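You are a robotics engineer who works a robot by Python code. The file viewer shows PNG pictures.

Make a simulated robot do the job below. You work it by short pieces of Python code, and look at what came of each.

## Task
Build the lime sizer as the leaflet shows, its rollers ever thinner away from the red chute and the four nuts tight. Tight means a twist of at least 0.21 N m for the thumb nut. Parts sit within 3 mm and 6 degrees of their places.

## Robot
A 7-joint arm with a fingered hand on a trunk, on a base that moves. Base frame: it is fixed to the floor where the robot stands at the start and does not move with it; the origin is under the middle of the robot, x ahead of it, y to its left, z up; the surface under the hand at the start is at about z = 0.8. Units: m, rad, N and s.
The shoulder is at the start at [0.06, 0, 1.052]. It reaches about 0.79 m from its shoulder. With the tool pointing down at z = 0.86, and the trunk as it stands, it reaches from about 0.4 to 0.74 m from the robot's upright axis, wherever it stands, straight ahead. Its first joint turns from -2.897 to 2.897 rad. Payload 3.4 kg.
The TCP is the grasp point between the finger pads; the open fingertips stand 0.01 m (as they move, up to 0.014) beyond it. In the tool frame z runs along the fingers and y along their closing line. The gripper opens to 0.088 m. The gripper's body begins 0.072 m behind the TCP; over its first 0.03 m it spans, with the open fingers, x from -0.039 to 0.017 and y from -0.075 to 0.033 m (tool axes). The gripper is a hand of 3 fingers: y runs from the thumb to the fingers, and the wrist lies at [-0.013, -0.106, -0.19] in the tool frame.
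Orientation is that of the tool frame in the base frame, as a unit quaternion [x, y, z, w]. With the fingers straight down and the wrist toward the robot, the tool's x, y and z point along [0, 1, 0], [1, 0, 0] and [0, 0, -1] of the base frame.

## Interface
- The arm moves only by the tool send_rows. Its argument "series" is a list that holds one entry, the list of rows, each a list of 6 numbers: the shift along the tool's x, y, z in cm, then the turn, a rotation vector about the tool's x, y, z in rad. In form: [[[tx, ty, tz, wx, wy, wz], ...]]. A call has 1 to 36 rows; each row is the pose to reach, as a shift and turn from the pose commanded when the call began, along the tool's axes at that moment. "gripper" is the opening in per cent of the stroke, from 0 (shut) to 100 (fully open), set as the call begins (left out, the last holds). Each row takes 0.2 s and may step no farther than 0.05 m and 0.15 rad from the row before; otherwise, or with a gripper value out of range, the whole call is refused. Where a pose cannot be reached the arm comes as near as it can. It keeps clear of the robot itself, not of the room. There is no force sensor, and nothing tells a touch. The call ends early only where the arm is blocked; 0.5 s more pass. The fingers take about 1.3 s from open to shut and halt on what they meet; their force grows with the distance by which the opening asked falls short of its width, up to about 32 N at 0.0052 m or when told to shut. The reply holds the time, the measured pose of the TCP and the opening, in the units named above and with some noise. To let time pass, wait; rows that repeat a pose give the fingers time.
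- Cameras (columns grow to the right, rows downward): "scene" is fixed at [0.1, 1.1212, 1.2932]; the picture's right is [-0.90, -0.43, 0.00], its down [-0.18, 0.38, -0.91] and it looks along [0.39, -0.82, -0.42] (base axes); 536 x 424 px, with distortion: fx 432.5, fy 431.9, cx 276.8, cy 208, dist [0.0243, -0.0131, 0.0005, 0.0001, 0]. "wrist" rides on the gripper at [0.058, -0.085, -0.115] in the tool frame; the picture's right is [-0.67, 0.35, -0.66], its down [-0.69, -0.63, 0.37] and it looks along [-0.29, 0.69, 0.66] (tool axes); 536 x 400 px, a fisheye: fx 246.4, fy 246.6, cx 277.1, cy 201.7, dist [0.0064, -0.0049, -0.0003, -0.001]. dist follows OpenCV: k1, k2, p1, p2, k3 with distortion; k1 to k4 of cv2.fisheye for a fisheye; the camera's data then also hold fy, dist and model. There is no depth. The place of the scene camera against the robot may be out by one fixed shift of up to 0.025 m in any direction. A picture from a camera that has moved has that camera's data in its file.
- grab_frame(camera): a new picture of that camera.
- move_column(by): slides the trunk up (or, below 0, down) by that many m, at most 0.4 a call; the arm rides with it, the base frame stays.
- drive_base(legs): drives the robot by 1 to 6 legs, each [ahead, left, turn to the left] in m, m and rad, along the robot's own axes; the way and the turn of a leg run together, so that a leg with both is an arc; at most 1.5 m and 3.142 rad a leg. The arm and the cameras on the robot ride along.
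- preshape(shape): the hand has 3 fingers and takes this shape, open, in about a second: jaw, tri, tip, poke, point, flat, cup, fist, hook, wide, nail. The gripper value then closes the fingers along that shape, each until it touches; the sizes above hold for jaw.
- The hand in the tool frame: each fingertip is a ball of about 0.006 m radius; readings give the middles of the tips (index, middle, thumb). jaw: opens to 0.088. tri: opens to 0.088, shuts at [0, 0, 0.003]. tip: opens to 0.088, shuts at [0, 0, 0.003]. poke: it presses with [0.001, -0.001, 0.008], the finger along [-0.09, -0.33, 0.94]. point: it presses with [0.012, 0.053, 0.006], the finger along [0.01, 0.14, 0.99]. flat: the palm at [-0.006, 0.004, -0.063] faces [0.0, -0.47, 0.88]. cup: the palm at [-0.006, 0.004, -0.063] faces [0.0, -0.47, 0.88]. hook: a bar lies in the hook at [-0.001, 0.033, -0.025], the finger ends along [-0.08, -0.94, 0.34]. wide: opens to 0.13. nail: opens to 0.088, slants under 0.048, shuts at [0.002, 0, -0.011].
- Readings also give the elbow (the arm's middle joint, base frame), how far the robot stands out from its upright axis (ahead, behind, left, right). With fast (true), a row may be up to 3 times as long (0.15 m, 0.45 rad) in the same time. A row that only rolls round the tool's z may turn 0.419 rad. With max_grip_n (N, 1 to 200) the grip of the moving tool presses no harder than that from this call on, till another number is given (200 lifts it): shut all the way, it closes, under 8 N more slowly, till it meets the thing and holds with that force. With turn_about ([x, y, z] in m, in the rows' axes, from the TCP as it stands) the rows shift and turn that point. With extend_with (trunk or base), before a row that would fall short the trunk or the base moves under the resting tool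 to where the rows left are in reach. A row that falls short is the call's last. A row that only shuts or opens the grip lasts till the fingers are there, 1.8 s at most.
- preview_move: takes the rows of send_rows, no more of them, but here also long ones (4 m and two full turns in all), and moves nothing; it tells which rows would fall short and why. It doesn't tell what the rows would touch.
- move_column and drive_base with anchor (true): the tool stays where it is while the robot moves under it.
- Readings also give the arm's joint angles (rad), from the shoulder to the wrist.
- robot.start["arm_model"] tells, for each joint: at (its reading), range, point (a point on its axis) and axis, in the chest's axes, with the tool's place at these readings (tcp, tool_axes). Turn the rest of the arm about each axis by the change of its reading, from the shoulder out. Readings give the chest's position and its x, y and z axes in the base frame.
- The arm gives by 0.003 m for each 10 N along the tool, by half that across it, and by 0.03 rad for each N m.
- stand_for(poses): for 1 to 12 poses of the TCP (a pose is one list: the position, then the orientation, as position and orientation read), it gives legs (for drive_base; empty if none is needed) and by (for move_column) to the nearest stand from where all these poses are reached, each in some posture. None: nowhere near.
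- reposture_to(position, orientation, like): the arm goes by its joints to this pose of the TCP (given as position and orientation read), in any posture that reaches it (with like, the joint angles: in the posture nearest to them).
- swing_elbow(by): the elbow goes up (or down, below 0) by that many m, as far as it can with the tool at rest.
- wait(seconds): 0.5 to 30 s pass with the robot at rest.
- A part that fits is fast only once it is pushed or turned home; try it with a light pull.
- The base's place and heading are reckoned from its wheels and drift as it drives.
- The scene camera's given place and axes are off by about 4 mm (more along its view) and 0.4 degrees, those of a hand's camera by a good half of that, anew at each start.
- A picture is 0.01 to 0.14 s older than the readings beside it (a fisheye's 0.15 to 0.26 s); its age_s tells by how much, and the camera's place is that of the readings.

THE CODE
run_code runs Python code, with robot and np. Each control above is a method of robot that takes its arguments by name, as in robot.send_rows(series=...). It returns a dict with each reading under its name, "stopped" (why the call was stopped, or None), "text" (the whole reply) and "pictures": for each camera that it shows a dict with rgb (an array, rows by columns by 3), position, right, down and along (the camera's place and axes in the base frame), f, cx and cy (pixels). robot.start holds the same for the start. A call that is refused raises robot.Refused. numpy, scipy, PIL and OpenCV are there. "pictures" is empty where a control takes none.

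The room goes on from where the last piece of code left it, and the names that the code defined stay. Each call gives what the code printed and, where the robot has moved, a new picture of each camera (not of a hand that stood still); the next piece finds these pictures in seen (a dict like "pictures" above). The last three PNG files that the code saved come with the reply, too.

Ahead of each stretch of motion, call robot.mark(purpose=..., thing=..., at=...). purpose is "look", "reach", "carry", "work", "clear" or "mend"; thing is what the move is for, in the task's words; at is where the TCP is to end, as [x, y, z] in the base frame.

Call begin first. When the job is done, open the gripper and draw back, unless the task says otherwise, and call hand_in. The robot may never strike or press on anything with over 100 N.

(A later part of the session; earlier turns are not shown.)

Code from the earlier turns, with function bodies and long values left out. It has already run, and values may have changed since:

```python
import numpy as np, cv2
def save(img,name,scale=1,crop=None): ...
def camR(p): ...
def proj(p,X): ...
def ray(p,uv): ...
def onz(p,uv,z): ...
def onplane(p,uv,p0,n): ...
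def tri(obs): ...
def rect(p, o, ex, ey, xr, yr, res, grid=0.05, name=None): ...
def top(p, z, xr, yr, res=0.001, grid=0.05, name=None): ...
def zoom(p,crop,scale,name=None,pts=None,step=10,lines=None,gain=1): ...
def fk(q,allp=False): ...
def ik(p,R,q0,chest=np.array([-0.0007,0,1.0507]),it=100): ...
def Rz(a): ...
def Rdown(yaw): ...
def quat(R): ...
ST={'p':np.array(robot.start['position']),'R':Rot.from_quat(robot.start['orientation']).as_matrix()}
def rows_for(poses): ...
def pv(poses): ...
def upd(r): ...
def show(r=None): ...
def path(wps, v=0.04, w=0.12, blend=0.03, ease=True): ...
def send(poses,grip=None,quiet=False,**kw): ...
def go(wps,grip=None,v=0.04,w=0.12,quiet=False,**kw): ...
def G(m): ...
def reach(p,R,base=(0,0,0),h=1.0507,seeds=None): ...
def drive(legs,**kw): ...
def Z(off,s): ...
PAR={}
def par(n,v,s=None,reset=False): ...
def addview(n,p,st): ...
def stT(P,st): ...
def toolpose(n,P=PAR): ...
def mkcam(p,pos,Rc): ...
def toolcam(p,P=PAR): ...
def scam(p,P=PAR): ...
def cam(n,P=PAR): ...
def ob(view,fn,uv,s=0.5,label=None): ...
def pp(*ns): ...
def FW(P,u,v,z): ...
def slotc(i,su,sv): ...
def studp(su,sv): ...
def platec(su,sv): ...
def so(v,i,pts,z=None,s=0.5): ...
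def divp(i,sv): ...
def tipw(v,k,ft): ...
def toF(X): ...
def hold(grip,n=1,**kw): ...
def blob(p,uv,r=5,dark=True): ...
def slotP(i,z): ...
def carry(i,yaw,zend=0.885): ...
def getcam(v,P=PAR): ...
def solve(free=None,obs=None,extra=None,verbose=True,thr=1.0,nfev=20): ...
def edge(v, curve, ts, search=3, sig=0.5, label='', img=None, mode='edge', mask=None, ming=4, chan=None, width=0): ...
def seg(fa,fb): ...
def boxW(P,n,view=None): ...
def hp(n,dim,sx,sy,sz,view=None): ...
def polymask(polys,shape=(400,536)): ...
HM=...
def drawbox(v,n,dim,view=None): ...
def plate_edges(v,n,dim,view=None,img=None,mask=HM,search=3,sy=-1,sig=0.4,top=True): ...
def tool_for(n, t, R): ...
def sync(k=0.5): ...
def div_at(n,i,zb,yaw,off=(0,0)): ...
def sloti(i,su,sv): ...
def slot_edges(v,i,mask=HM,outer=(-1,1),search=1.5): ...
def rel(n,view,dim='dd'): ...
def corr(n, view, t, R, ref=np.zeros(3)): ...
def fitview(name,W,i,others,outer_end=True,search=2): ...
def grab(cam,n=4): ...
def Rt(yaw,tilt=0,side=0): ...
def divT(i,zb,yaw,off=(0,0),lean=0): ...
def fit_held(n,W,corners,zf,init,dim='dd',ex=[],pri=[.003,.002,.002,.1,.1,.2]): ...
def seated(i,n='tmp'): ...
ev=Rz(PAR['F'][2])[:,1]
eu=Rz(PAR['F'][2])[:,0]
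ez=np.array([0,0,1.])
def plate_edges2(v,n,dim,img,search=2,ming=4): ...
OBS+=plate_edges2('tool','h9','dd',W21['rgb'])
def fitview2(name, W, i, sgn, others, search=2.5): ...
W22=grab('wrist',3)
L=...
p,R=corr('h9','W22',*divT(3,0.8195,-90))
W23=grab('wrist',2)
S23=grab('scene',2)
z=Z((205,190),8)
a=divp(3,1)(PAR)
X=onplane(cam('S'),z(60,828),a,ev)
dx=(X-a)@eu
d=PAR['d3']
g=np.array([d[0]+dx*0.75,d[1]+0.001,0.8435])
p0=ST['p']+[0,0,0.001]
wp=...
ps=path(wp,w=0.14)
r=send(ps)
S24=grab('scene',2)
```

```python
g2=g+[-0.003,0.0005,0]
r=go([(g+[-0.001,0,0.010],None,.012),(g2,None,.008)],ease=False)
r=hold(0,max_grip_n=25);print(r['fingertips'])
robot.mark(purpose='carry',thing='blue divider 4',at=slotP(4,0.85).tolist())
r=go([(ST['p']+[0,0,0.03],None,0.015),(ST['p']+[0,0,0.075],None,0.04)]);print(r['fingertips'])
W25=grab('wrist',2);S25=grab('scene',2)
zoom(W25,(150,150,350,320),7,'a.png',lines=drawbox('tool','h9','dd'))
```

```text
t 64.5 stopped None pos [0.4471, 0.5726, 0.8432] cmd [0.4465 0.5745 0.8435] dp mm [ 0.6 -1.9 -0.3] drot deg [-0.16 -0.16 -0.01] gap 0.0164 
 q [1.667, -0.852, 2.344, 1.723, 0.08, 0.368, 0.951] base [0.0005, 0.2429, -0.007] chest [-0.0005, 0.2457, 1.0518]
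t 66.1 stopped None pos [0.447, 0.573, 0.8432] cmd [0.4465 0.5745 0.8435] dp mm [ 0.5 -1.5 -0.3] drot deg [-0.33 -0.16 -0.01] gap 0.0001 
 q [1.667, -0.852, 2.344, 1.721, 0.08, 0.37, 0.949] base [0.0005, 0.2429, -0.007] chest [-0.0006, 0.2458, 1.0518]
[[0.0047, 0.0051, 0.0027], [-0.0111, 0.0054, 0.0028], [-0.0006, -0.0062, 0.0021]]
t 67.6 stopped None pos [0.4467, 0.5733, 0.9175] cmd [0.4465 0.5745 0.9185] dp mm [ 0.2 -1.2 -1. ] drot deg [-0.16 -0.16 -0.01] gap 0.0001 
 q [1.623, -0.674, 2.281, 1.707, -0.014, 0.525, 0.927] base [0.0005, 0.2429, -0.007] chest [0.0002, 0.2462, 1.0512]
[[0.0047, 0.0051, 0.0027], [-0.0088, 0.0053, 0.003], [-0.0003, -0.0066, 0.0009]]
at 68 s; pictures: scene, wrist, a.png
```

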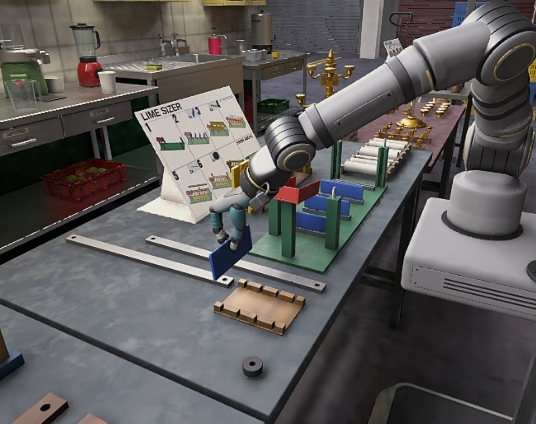

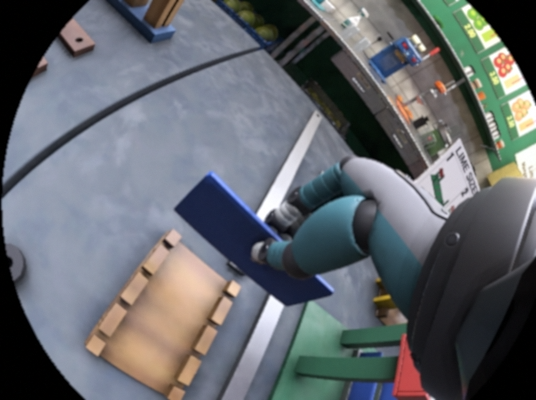

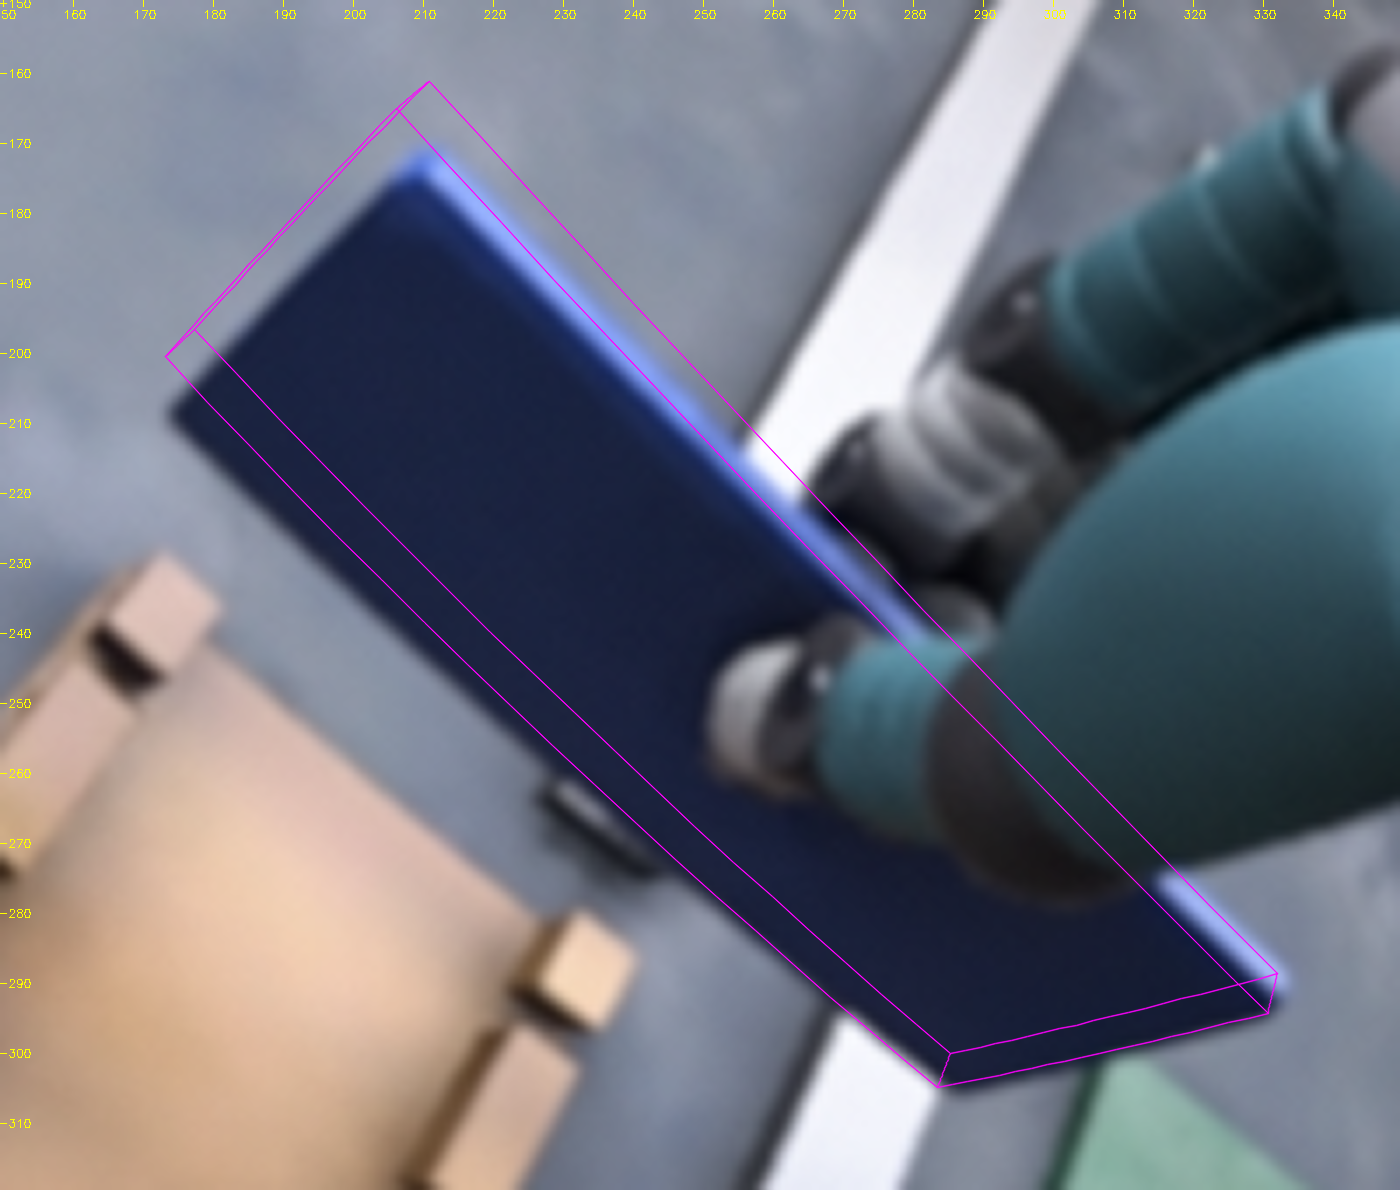

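```python
z=Z((150,150),7)
fit_held('h11',W25,{(-1,-1,1):(950,1095),(1,-1,1):(163,413),(1,0,0):(420,155),(-1,0,0):(1291,989)},z,[-0.002,0.003,-0.009,.1,0,0],pri=[.003,.002,.001,.1,.1,.2])
def simq(ps,q=None):
    q=ST['q'].copy() if q is None else q;c=np.array(ST['r']['chest position']);ca=np.array(ST['r']['chest axes']).T;out=[]
    for a,b in ps:
        q,e=ik(ca.T@(a-c),ca.T@b,q,np.zeros(3));pts=fk(q,True)[2];out.append((q,e,ca@pts[3]+c,ca@pts[5]+c))
    print('sim: q end',np.round(q,2),'max err',round(max(o[1] for o in out),4),'elbow end',np.round(out[-1][2],3),'min elbow z',round(min(o[2][2] for o in out),3),'max step',np.round(np.abs(np.diff([ST['q']]+[o[0] for o in out],axis=0)).max(),2))
    return out
p,R=div_at('h11',4,0.8275,-90,(-0.001,0.0015));print(p)
sync(0.5)
wp=[([0.44,0.56,1.0],Rt(-10,4),.045),([0.43,0.47,1.05],Rt(-30,4),.045),([p[0],p[1]+0.17,1.05],Rt(-80,4),.045),([p[0],p[1]+0.015,0.97],R,.045),(p+[0,0,0.02],R,.035),(p,R,.012)]
ps=path(wp,w=0.14);ps.append(ps[-1]);print(pv(ps));o=simq(ps)
r=send(ps);print(r['elbow'],r['fingertips'])
W26=grab('wrist',3);S26=grab('scene',2)
zoom(W26,(130,130,360,340),6,'a.png',lines=drawbox('tool','h11','dd'));zoom(S26,(300,130,400,220),12,'b.png')
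```

```text
rms 0.309
h11 [-2.8392  3.1634 -8.4206] [6.9917 0.2222 0.2096] 4
[ 0.4049 -0.0347  0.8667]
every row is in reach
fingertips at the last pose, as now bent (base frame): [[0.41, -0.04, 0.863], [0.396, -0.04, 0.863], [0.405, -0.029, 0.863]]
sim: q end [ 2.74 -0.74  2.18  2.   -0.35  0.42  1.57] max err 0.0001 elbow end [0.247 0.294 1.23 ] min elbow z 1.23 max step 0.4
t 72.6 stopped None pos [0.4048, -0.0353, 0.8642] cmd [ 0.4049 -0.0347  0.8667] dp mm [-0.1 -0.6 -2.5] drot deg [0.11 0.02 0.19] gap 0.0001 
 q [2.716, -0.785, 2.15, 1.993, -0.243, 0.403, 1.487] base [0.0005, 0.2428, -0.007] chest [0.0005, 0.245, 1.0513]
[0.2535, 0.2978, 1.2235] [[0.0047, 0.0051, 0.0027], [-0.0088, 0.0053, 0.003], [0.0013, -0.0059, 0.0018]]
at 73 s; pictures: scene, wrist, a.png, b.png
```

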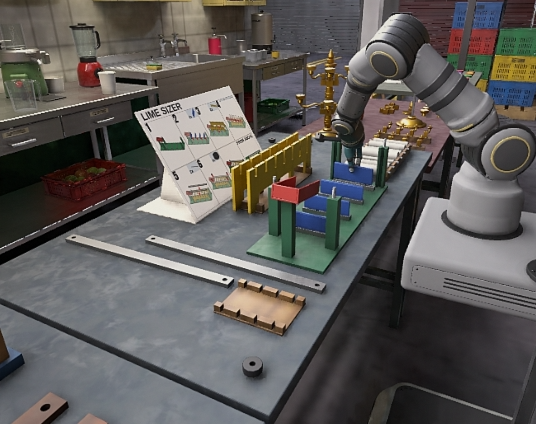

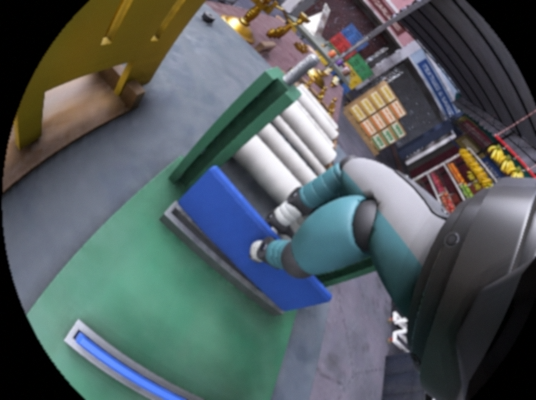

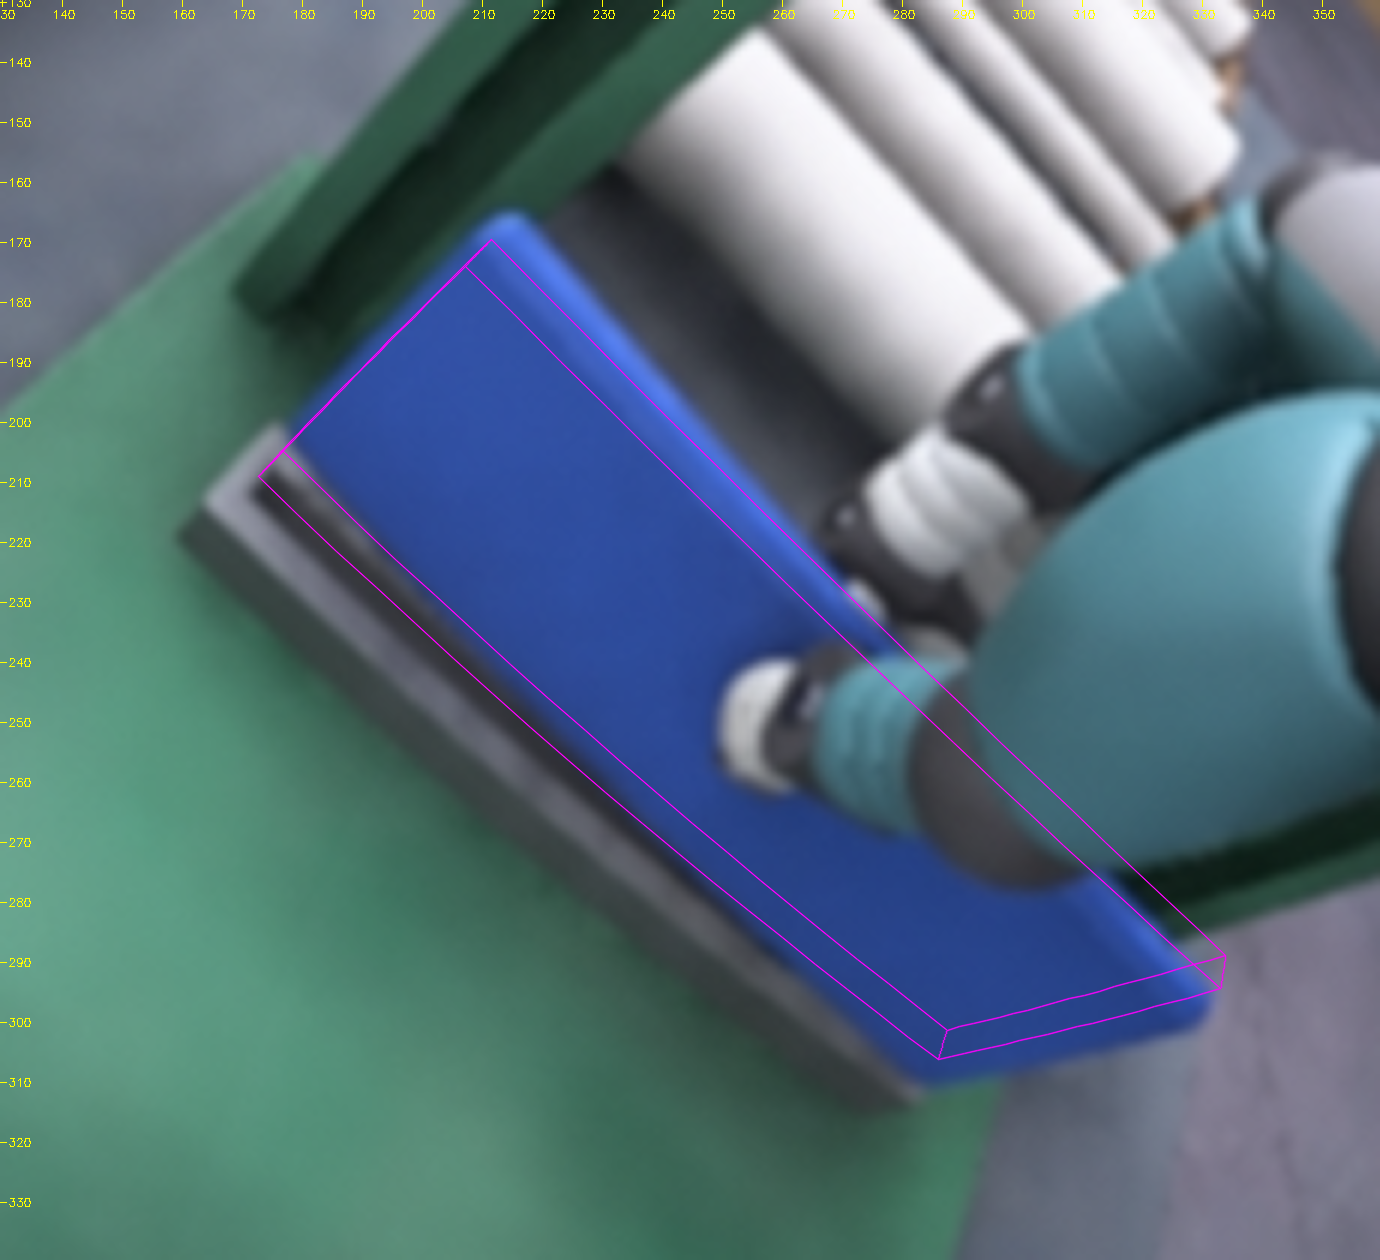

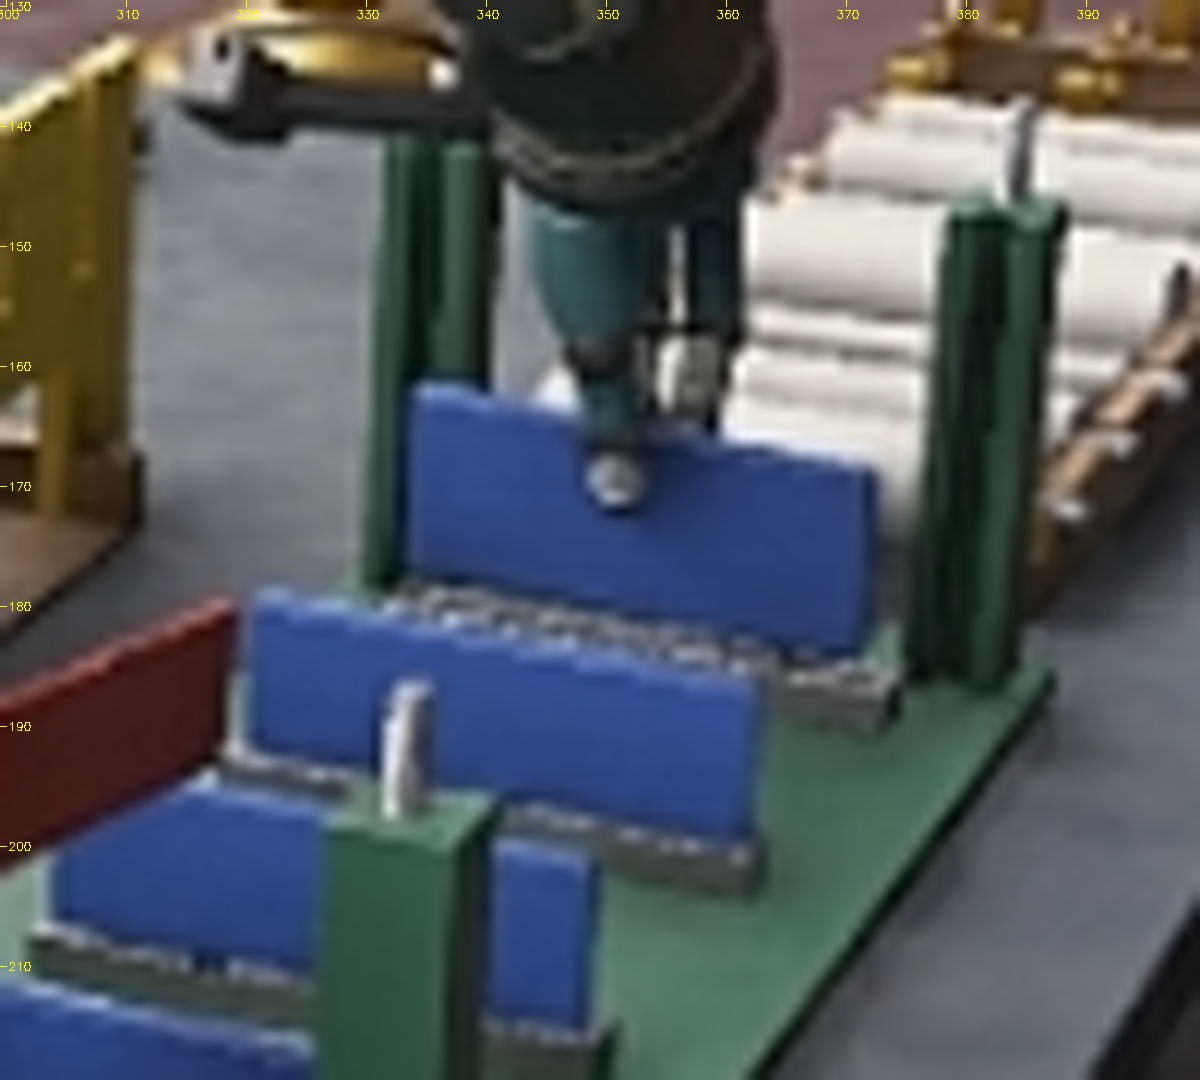

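```python
addview('W26',W26,1);n0=len(OBS)
z=Z((130,130),6)
ob('W26',slotc(4,1,1),z(201,501),.7);ob('W26',slotc(4,1,-1),z(275,420),.7);ob('W26',sloti(4,1,1),z(246,491),.7);ob('W26',slotc(4,-1,1),z(925,1101),1);ob('W26',platec(1,-1),z(303,150),1)
solve(['v_W26'],OBS[n0:],[])
t=np.linspace(.05,.95,24)
E=edge('W26',seg(slotc(4,-1,1),slotc(4,1,1)),t,1.5,.4,'out',mask=HM,ming=2)+edge('W26',seg(sloti(4,-1,1),sloti(4,1,1)),t[8:],1.5,.4,'in',mask=HM,ming=2)
for s in(-1,1):E+=edge('W26',seg(slotc(3,-1,s),slotc(3,1,s)),np.linspace(.5,.95,10),2.5,.6,'out2',mask=HM)
E+=edge('W26',seg(slotc(3,1,-1),slotc(3,1,1)),[.25,.5,.75],2.5,.6,'out2e',mask=HM)+edge('W26',seg(slotc(4,1,-1),slotc(4,1,1)),[.25,.5,.75],2,.4,'out3e',mask=HM)+edge('W26',seg(sloti(4,1,-1),sloti(4,1,1)),[.4,.6],2,.4,'in3e',mask=HM)
OBS+=E
fit_held('h12',W26,{(-1,-1,1):(920,1090),(1,-1,1):(281,430),(1,0,0):(502,210),(-1,0,0):(1213,1012)},z,PAR['h11'],pri=[.002,.002,.001,.1,.1,.2])
OBS+=plate_edges2('tool','h12','dd',W26['rgb'],search=1.5)
z=Z((300,130),12)
ob('S',hp('h12','dd',1,-1,1,'W26'),z(408,572),.5,'h9');ob('S',hp('h12','dd',-1,-1,1,'W26'),z(866,663),.5,'h9');ob('S',hp('h12','dd',1,0,0,'W26'),z(413,381),.5,'h9');ob('S',hp('h12','dd',-1,0,0,'W26'),z(879,466),.5,'h9')
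solve(['h12','v_W26'],OBS[n0:],[]);pp('h12','v_W26');print(rel('h12','W26'),PAR['slotv'])
L=drawbox('tool','h12','dd')+[proj(cam('W26'),seg(sloti(4,-1,s),sloti(4,1,s))(PAR,np.linspace(0,1,20))) for s in(-1,1)]
zoom(W26,(140,150,350,330),7,'a.png',lines=L,gain=1.3)
p,R=corr('h12','W26',*divT(4,0.821,-90));print(p-ST['p'])
ps=path([(p,R)],v=0.004,w=0.04,ease=False);ps.append(ps[-1]);r=send(ps);print(r['fingertips'])
W27=grab('wrist',3)
fitview2('W27',W27,4,1,[3]);print(rel('h12','W27'))
L=drawbox('tool','h12','dd')+[proj(cam('W27'),seg(f(4,-1,s),f(4,1,s))(PAR,np.linspace(0,1,20))) for s in(-1,1) for f in (slotc,)]
zoom(W27,(140,150,350,330),7,'b.png',lines=L,gain=1.3)
```

```text
rms 0.711
   W26 None [283.8 313.1] [-1.5  0.9]
   W26 None [180.1 154.6] [0.3 1.1]
rms 0.277
h12 [-1.0756  2.5232 -9.2056] [ 5.9095 -0.4759  6.3326] 4
rms 0.278
   W26 None [283.8 313.1] [-1.3  1.4]
h12 [-0.001   0.0026 -0.0091  0.1033 -0.0127  0.1118] +- [0.0002 0.0004 0.0005 0.0082 0.007  0.0064]
v_W26 [-0.0008 -0.0002 -0.0012  0.0001  0.0005 -0.001 ] +- [0.0001 0.0001 0.0002 0.0015 0.0014 0.0011]
[[-0.0581 -0.1558  0.8253]
 [ 0.0622 -0.1685  0.8237]
 [-0.0574 -0.155   0.8732]
 [ 0.0629 -0.1677  0.8717]] [ 0.1616  0.0532 -0.0547 -0.1627]
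[-0.0028 -0.001  -0.0035]
t 73.6 stopped None pos [0.4032, -0.037, 0.8618] cmd [ 0.4021 -0.0357  0.8632] dp mm [ 1.1 -1.3 -1.4] drot deg [ 0.12  0.4  -0.05] gap 0.0001 
 q [2.731, -0.74, 2.154, 2.054, -0.274, 0.288, 1.421] base [0.0005, 0.2429, -0.007] chest [0.0005, 0.245, 1.0513]
[[0.0047, 0.0051, 0.0027], [-0.0107, 0.0046, 0.0023], [0.0013, -0.0059, 0.0018]]
rms 0.261
[[-0.0605 -0.162   0.8223]
 [ 0.0605 -0.1628  0.8221]
 [-0.0604 -0.162   0.8703]
 [ 0.0606 -0.1628  0.87  ]]
at 74 s; pictures: scene, wrist, a.png, b.png
```

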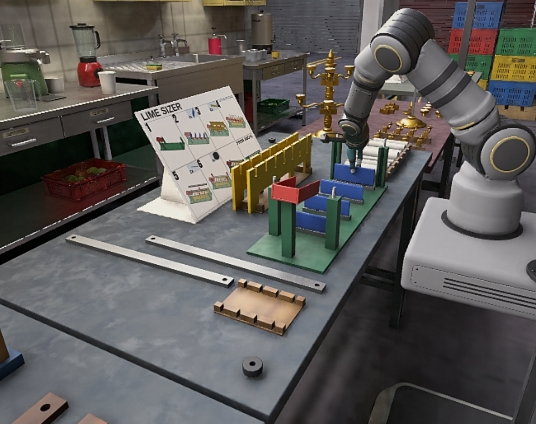

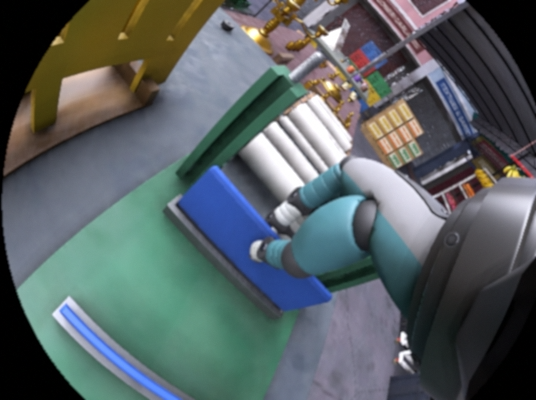

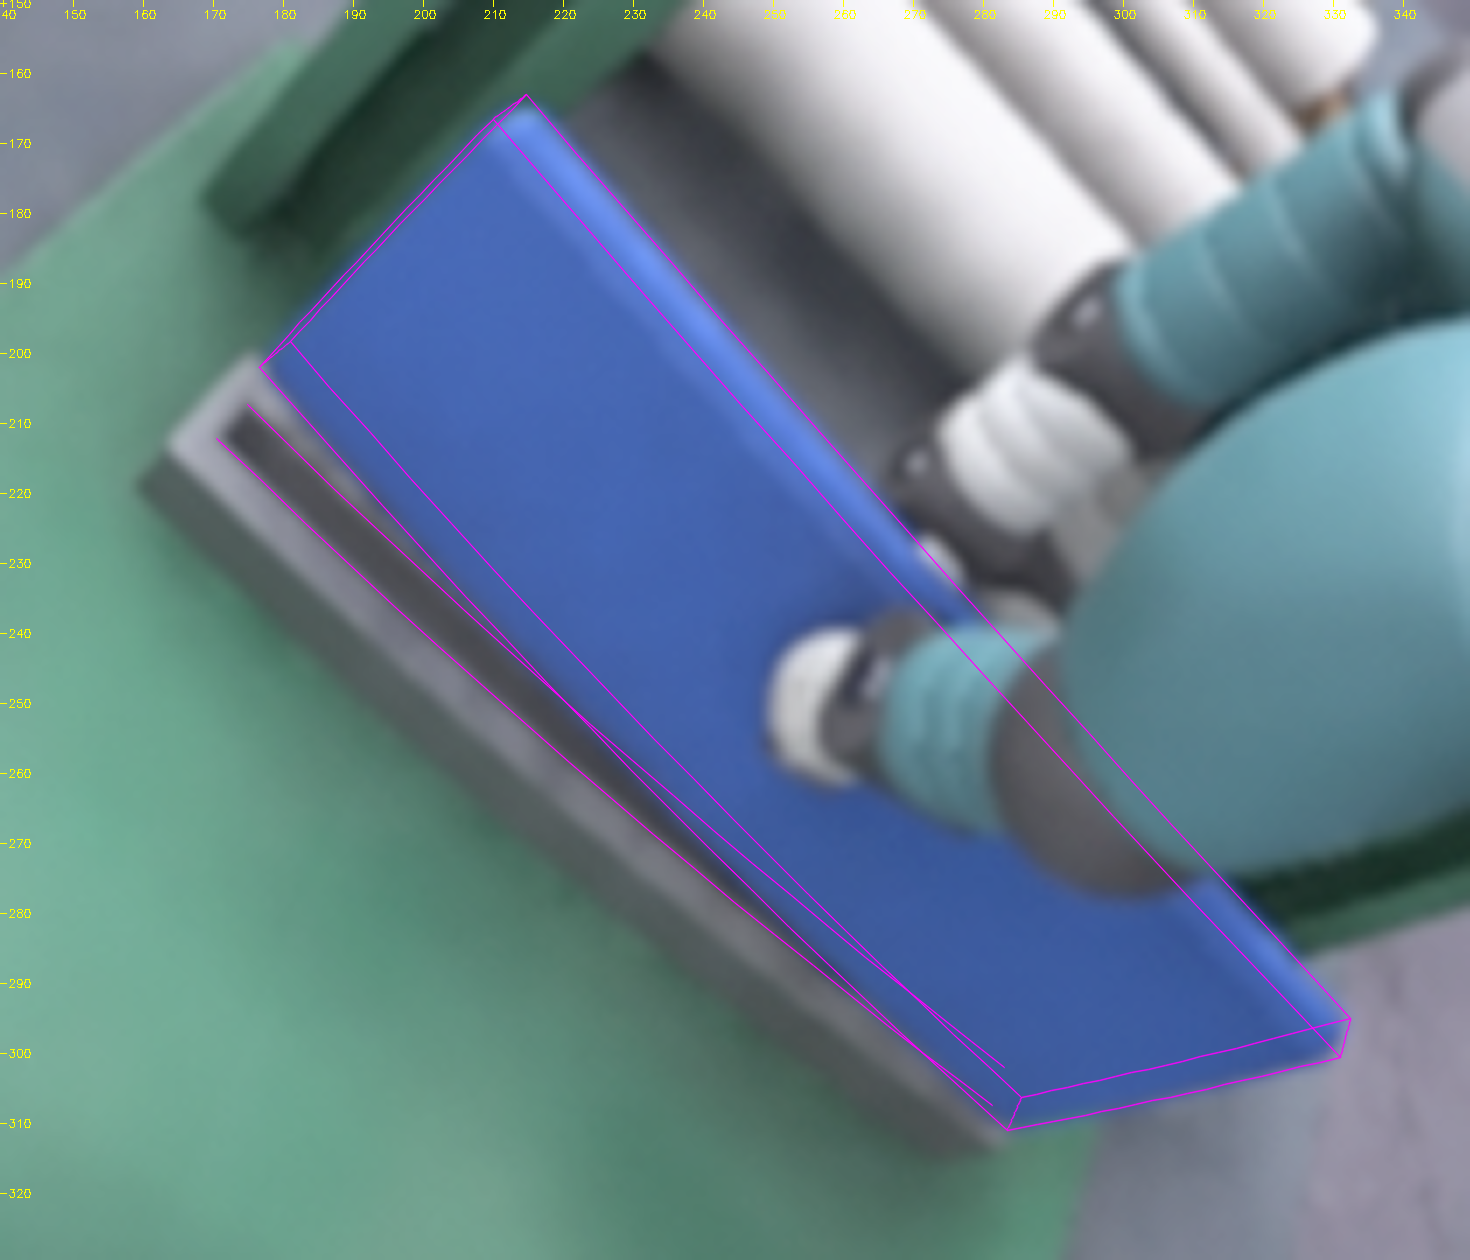

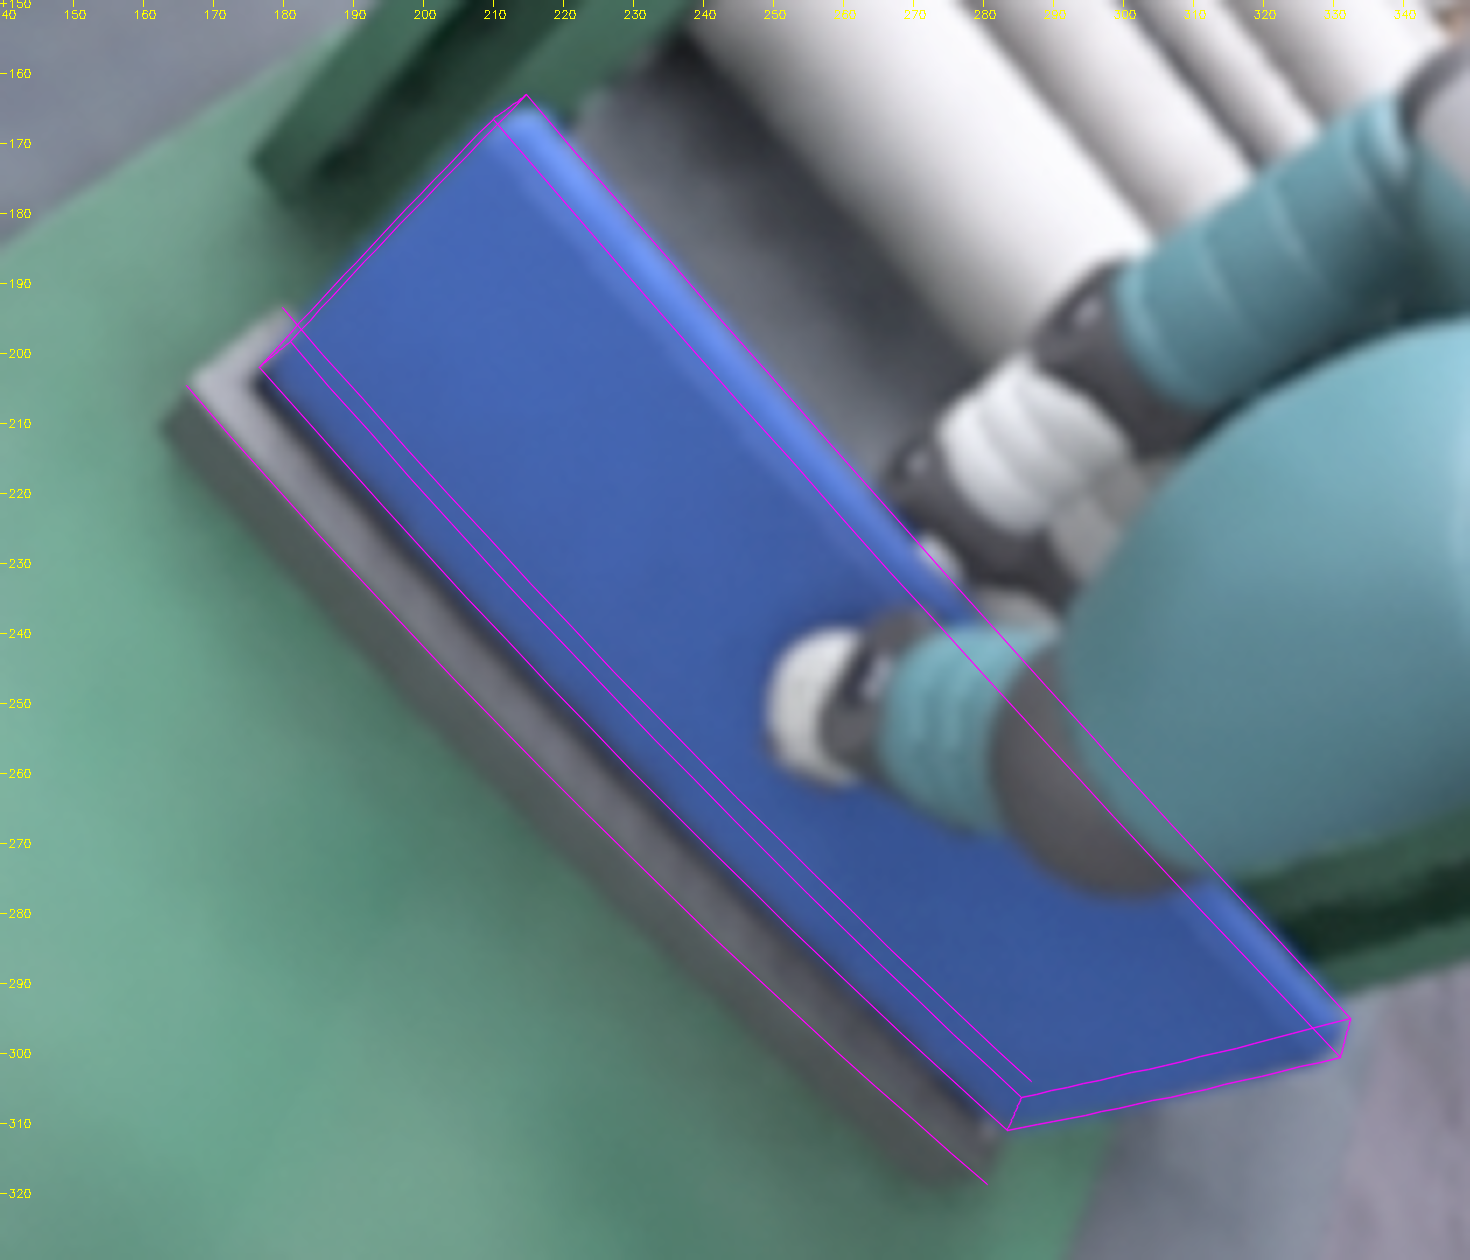

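```python
p,R=corr('h12','W27',*divT(4,0.8222,-90));print(p-ST['p'])
robot.mark(purpose='work',thing='blue divider 4 into its slot',at=(p-0.017*ez).tolist())
r=send([(p-dz*ez,R) for dz in(0.0015,0.0035,0.006,0.010,0.014,0.0175)]);print(r['fingertips'])
W28=grab('wrist',2);S28=grab('scene',2)
zoom(W28,(140,150,350,330),7,'a.png',lines=drawbox('tool','h12','dd'),gain=1.3);zoom(S28,(300,150,400,220),12,'b.png',lines=seated(4))
```

```text
[-0.0001 -0.0003  0.    ]
t 75.1 stopped None pos [0.4024, -0.0373, 0.8576] cmd [ 0.4019 -0.036   0.8457] dp mm [ 0.5 -1.3 11.9] drot deg [-0.09 -0.5   0.1 ] gap 0.0001 
 q [2.742, -0.757, 2.161, 2.061, -0.264, 0.248, 1.422] base [0.0005, 0.2429, -0.007] chest [-0.0013, 0.2462, 1.0518]
[[0.0047, 0.0051, 0.0027], [-0.0107, 0.0046, 0.0023], [0.0001, -0.0063, 0.0015]]
at 75 s; pictures: scene, wrist, a.png, b.png
```

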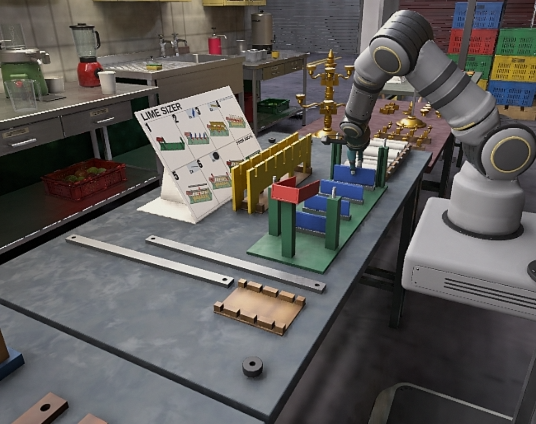

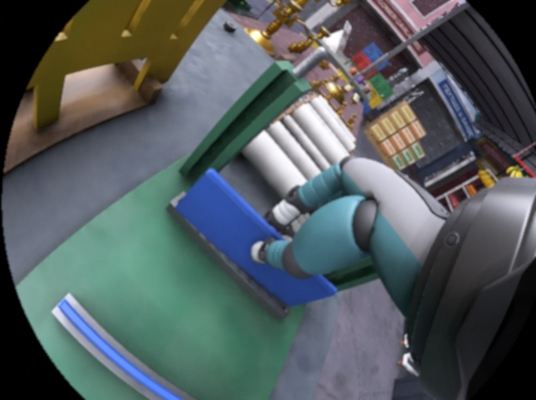

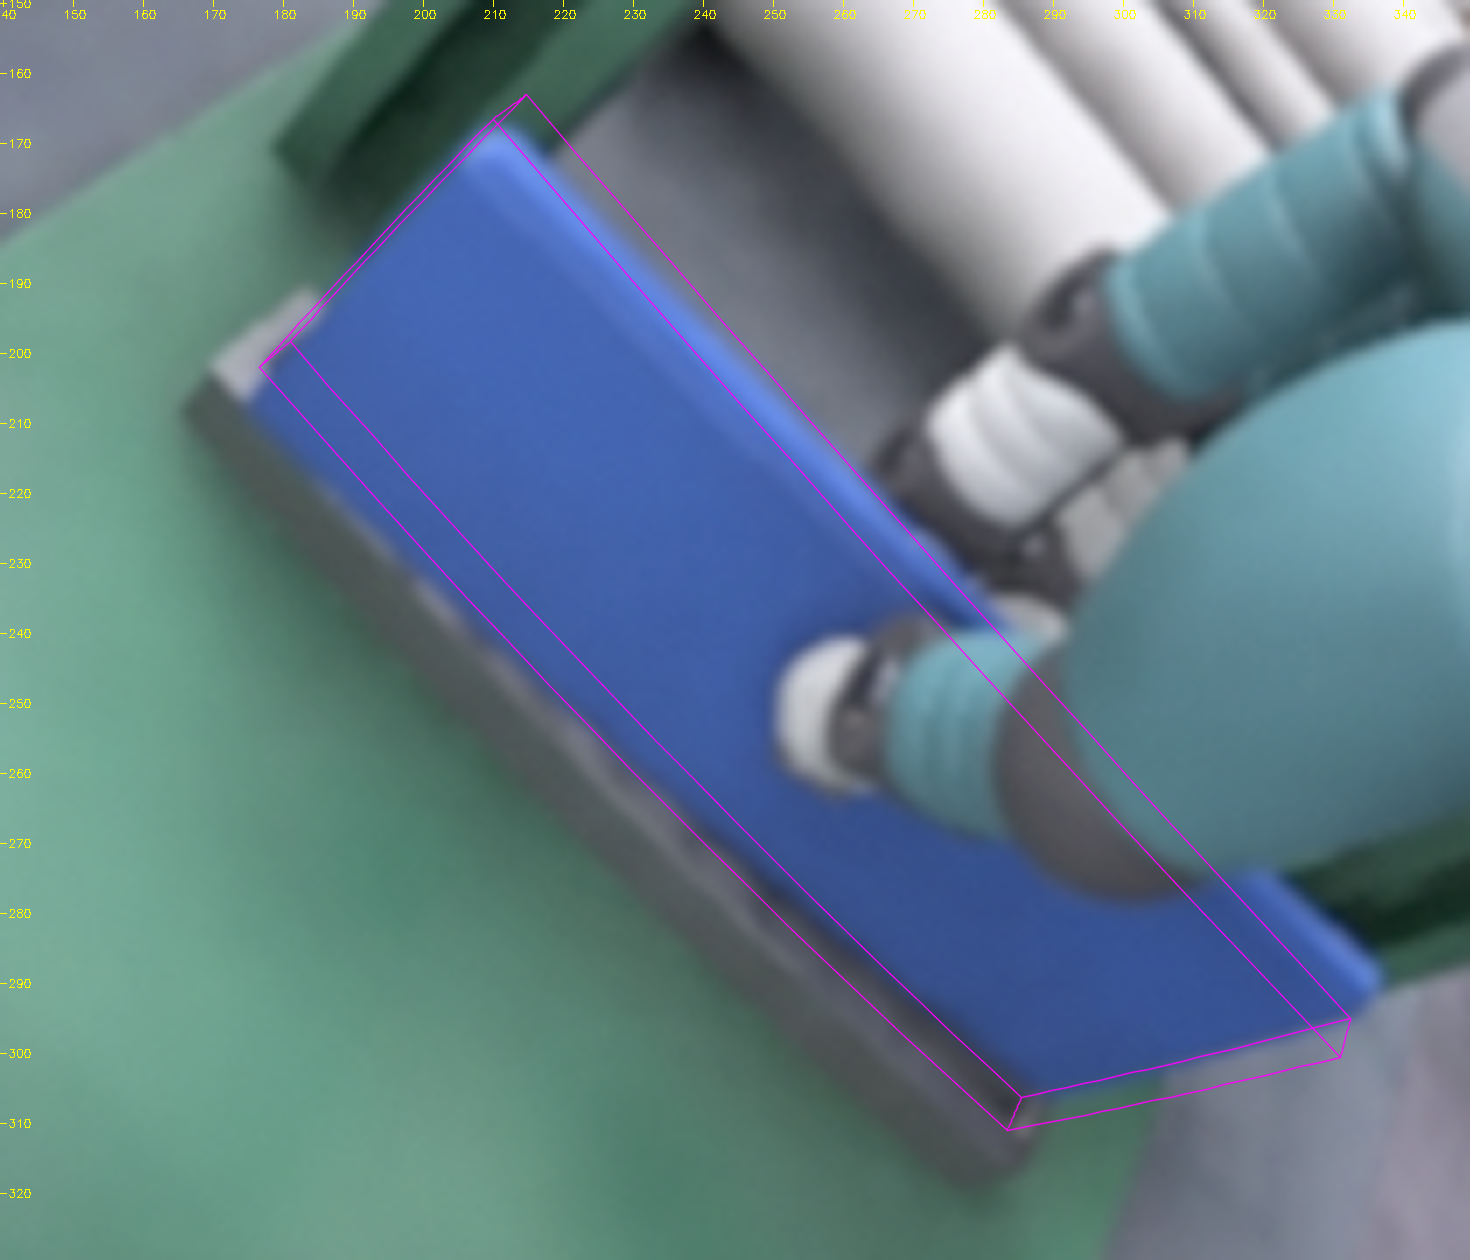

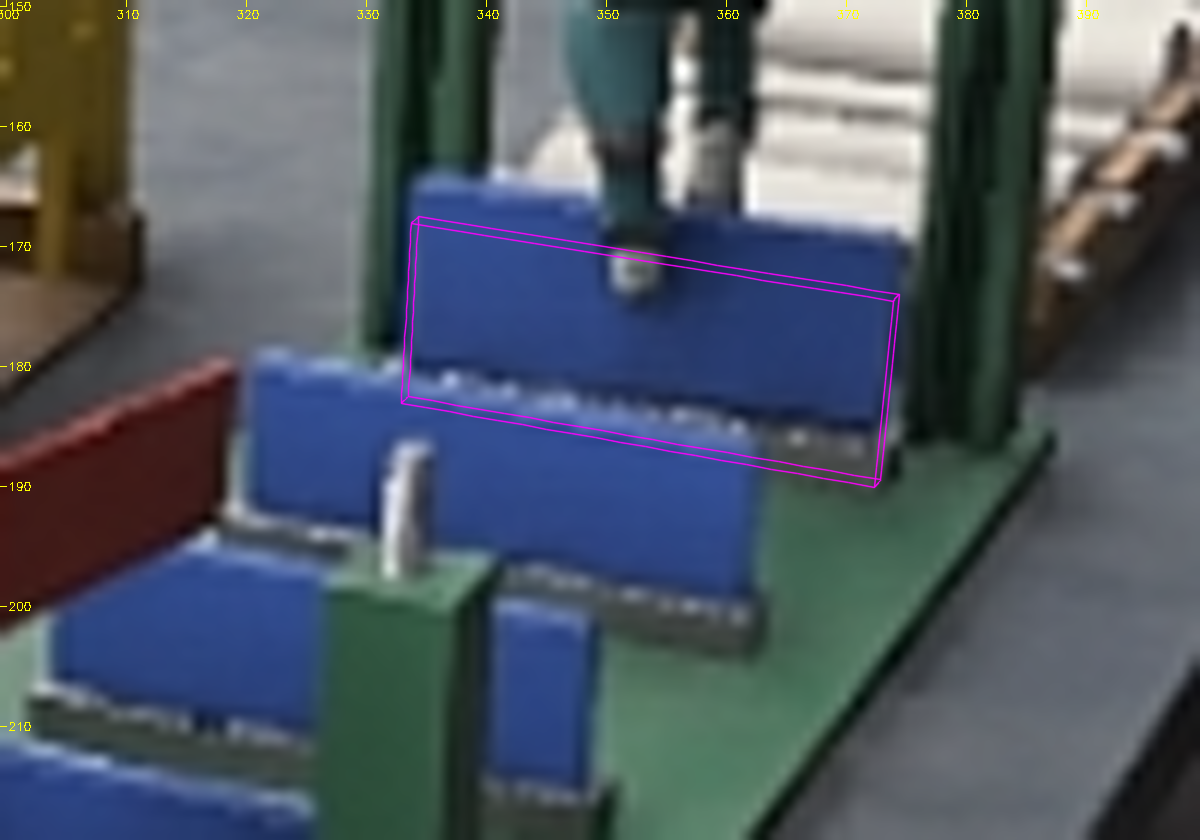

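```python
robot.mark(purpose='mend',thing='blue divider 4, caught on the rail',at=(ST['p']+0.014*ez).tolist())
r=send([(ST['p']+dz*ez,ST['R']) for dz in(0.009,0.0135,0.014)]);print(r['fingertips'])
W29=grab('wrist',3);S29=grab('scene',2)
fitview2('W29',W29,4,1,[3])
zoom(W29,(140,150,350,330),7,'a.png',lines=drawbox('tool','h12','dd'),gain=1.3);zoom(S29,(300,150,400,220),12,'b.png',lines=seated(4))
```

```text
t 76.4 stopped None pos [0.4027, -0.0356, 0.8592] cmd [ 0.4019 -0.036   0.8597] dp mm [ 0.8  0.4 -0.5] drot deg [ 0.23 -0.03 -0.03] gap 0.0001 
 q [2.73, -0.742, 2.154, 2.065, -0.262, 0.267, 1.412] base [0.0005, 0.2428, -0.007] chest [0.0007, 0.2456, 1.0513]
[[0.0047, 0.0051, 0.0027], [-0.0107, 0.0046, 0.0023], [0.0001, -0.0063, 0.0015]]
rms 0.241
at 76 s; pictures: scene, wrist, a.png, b.png
```

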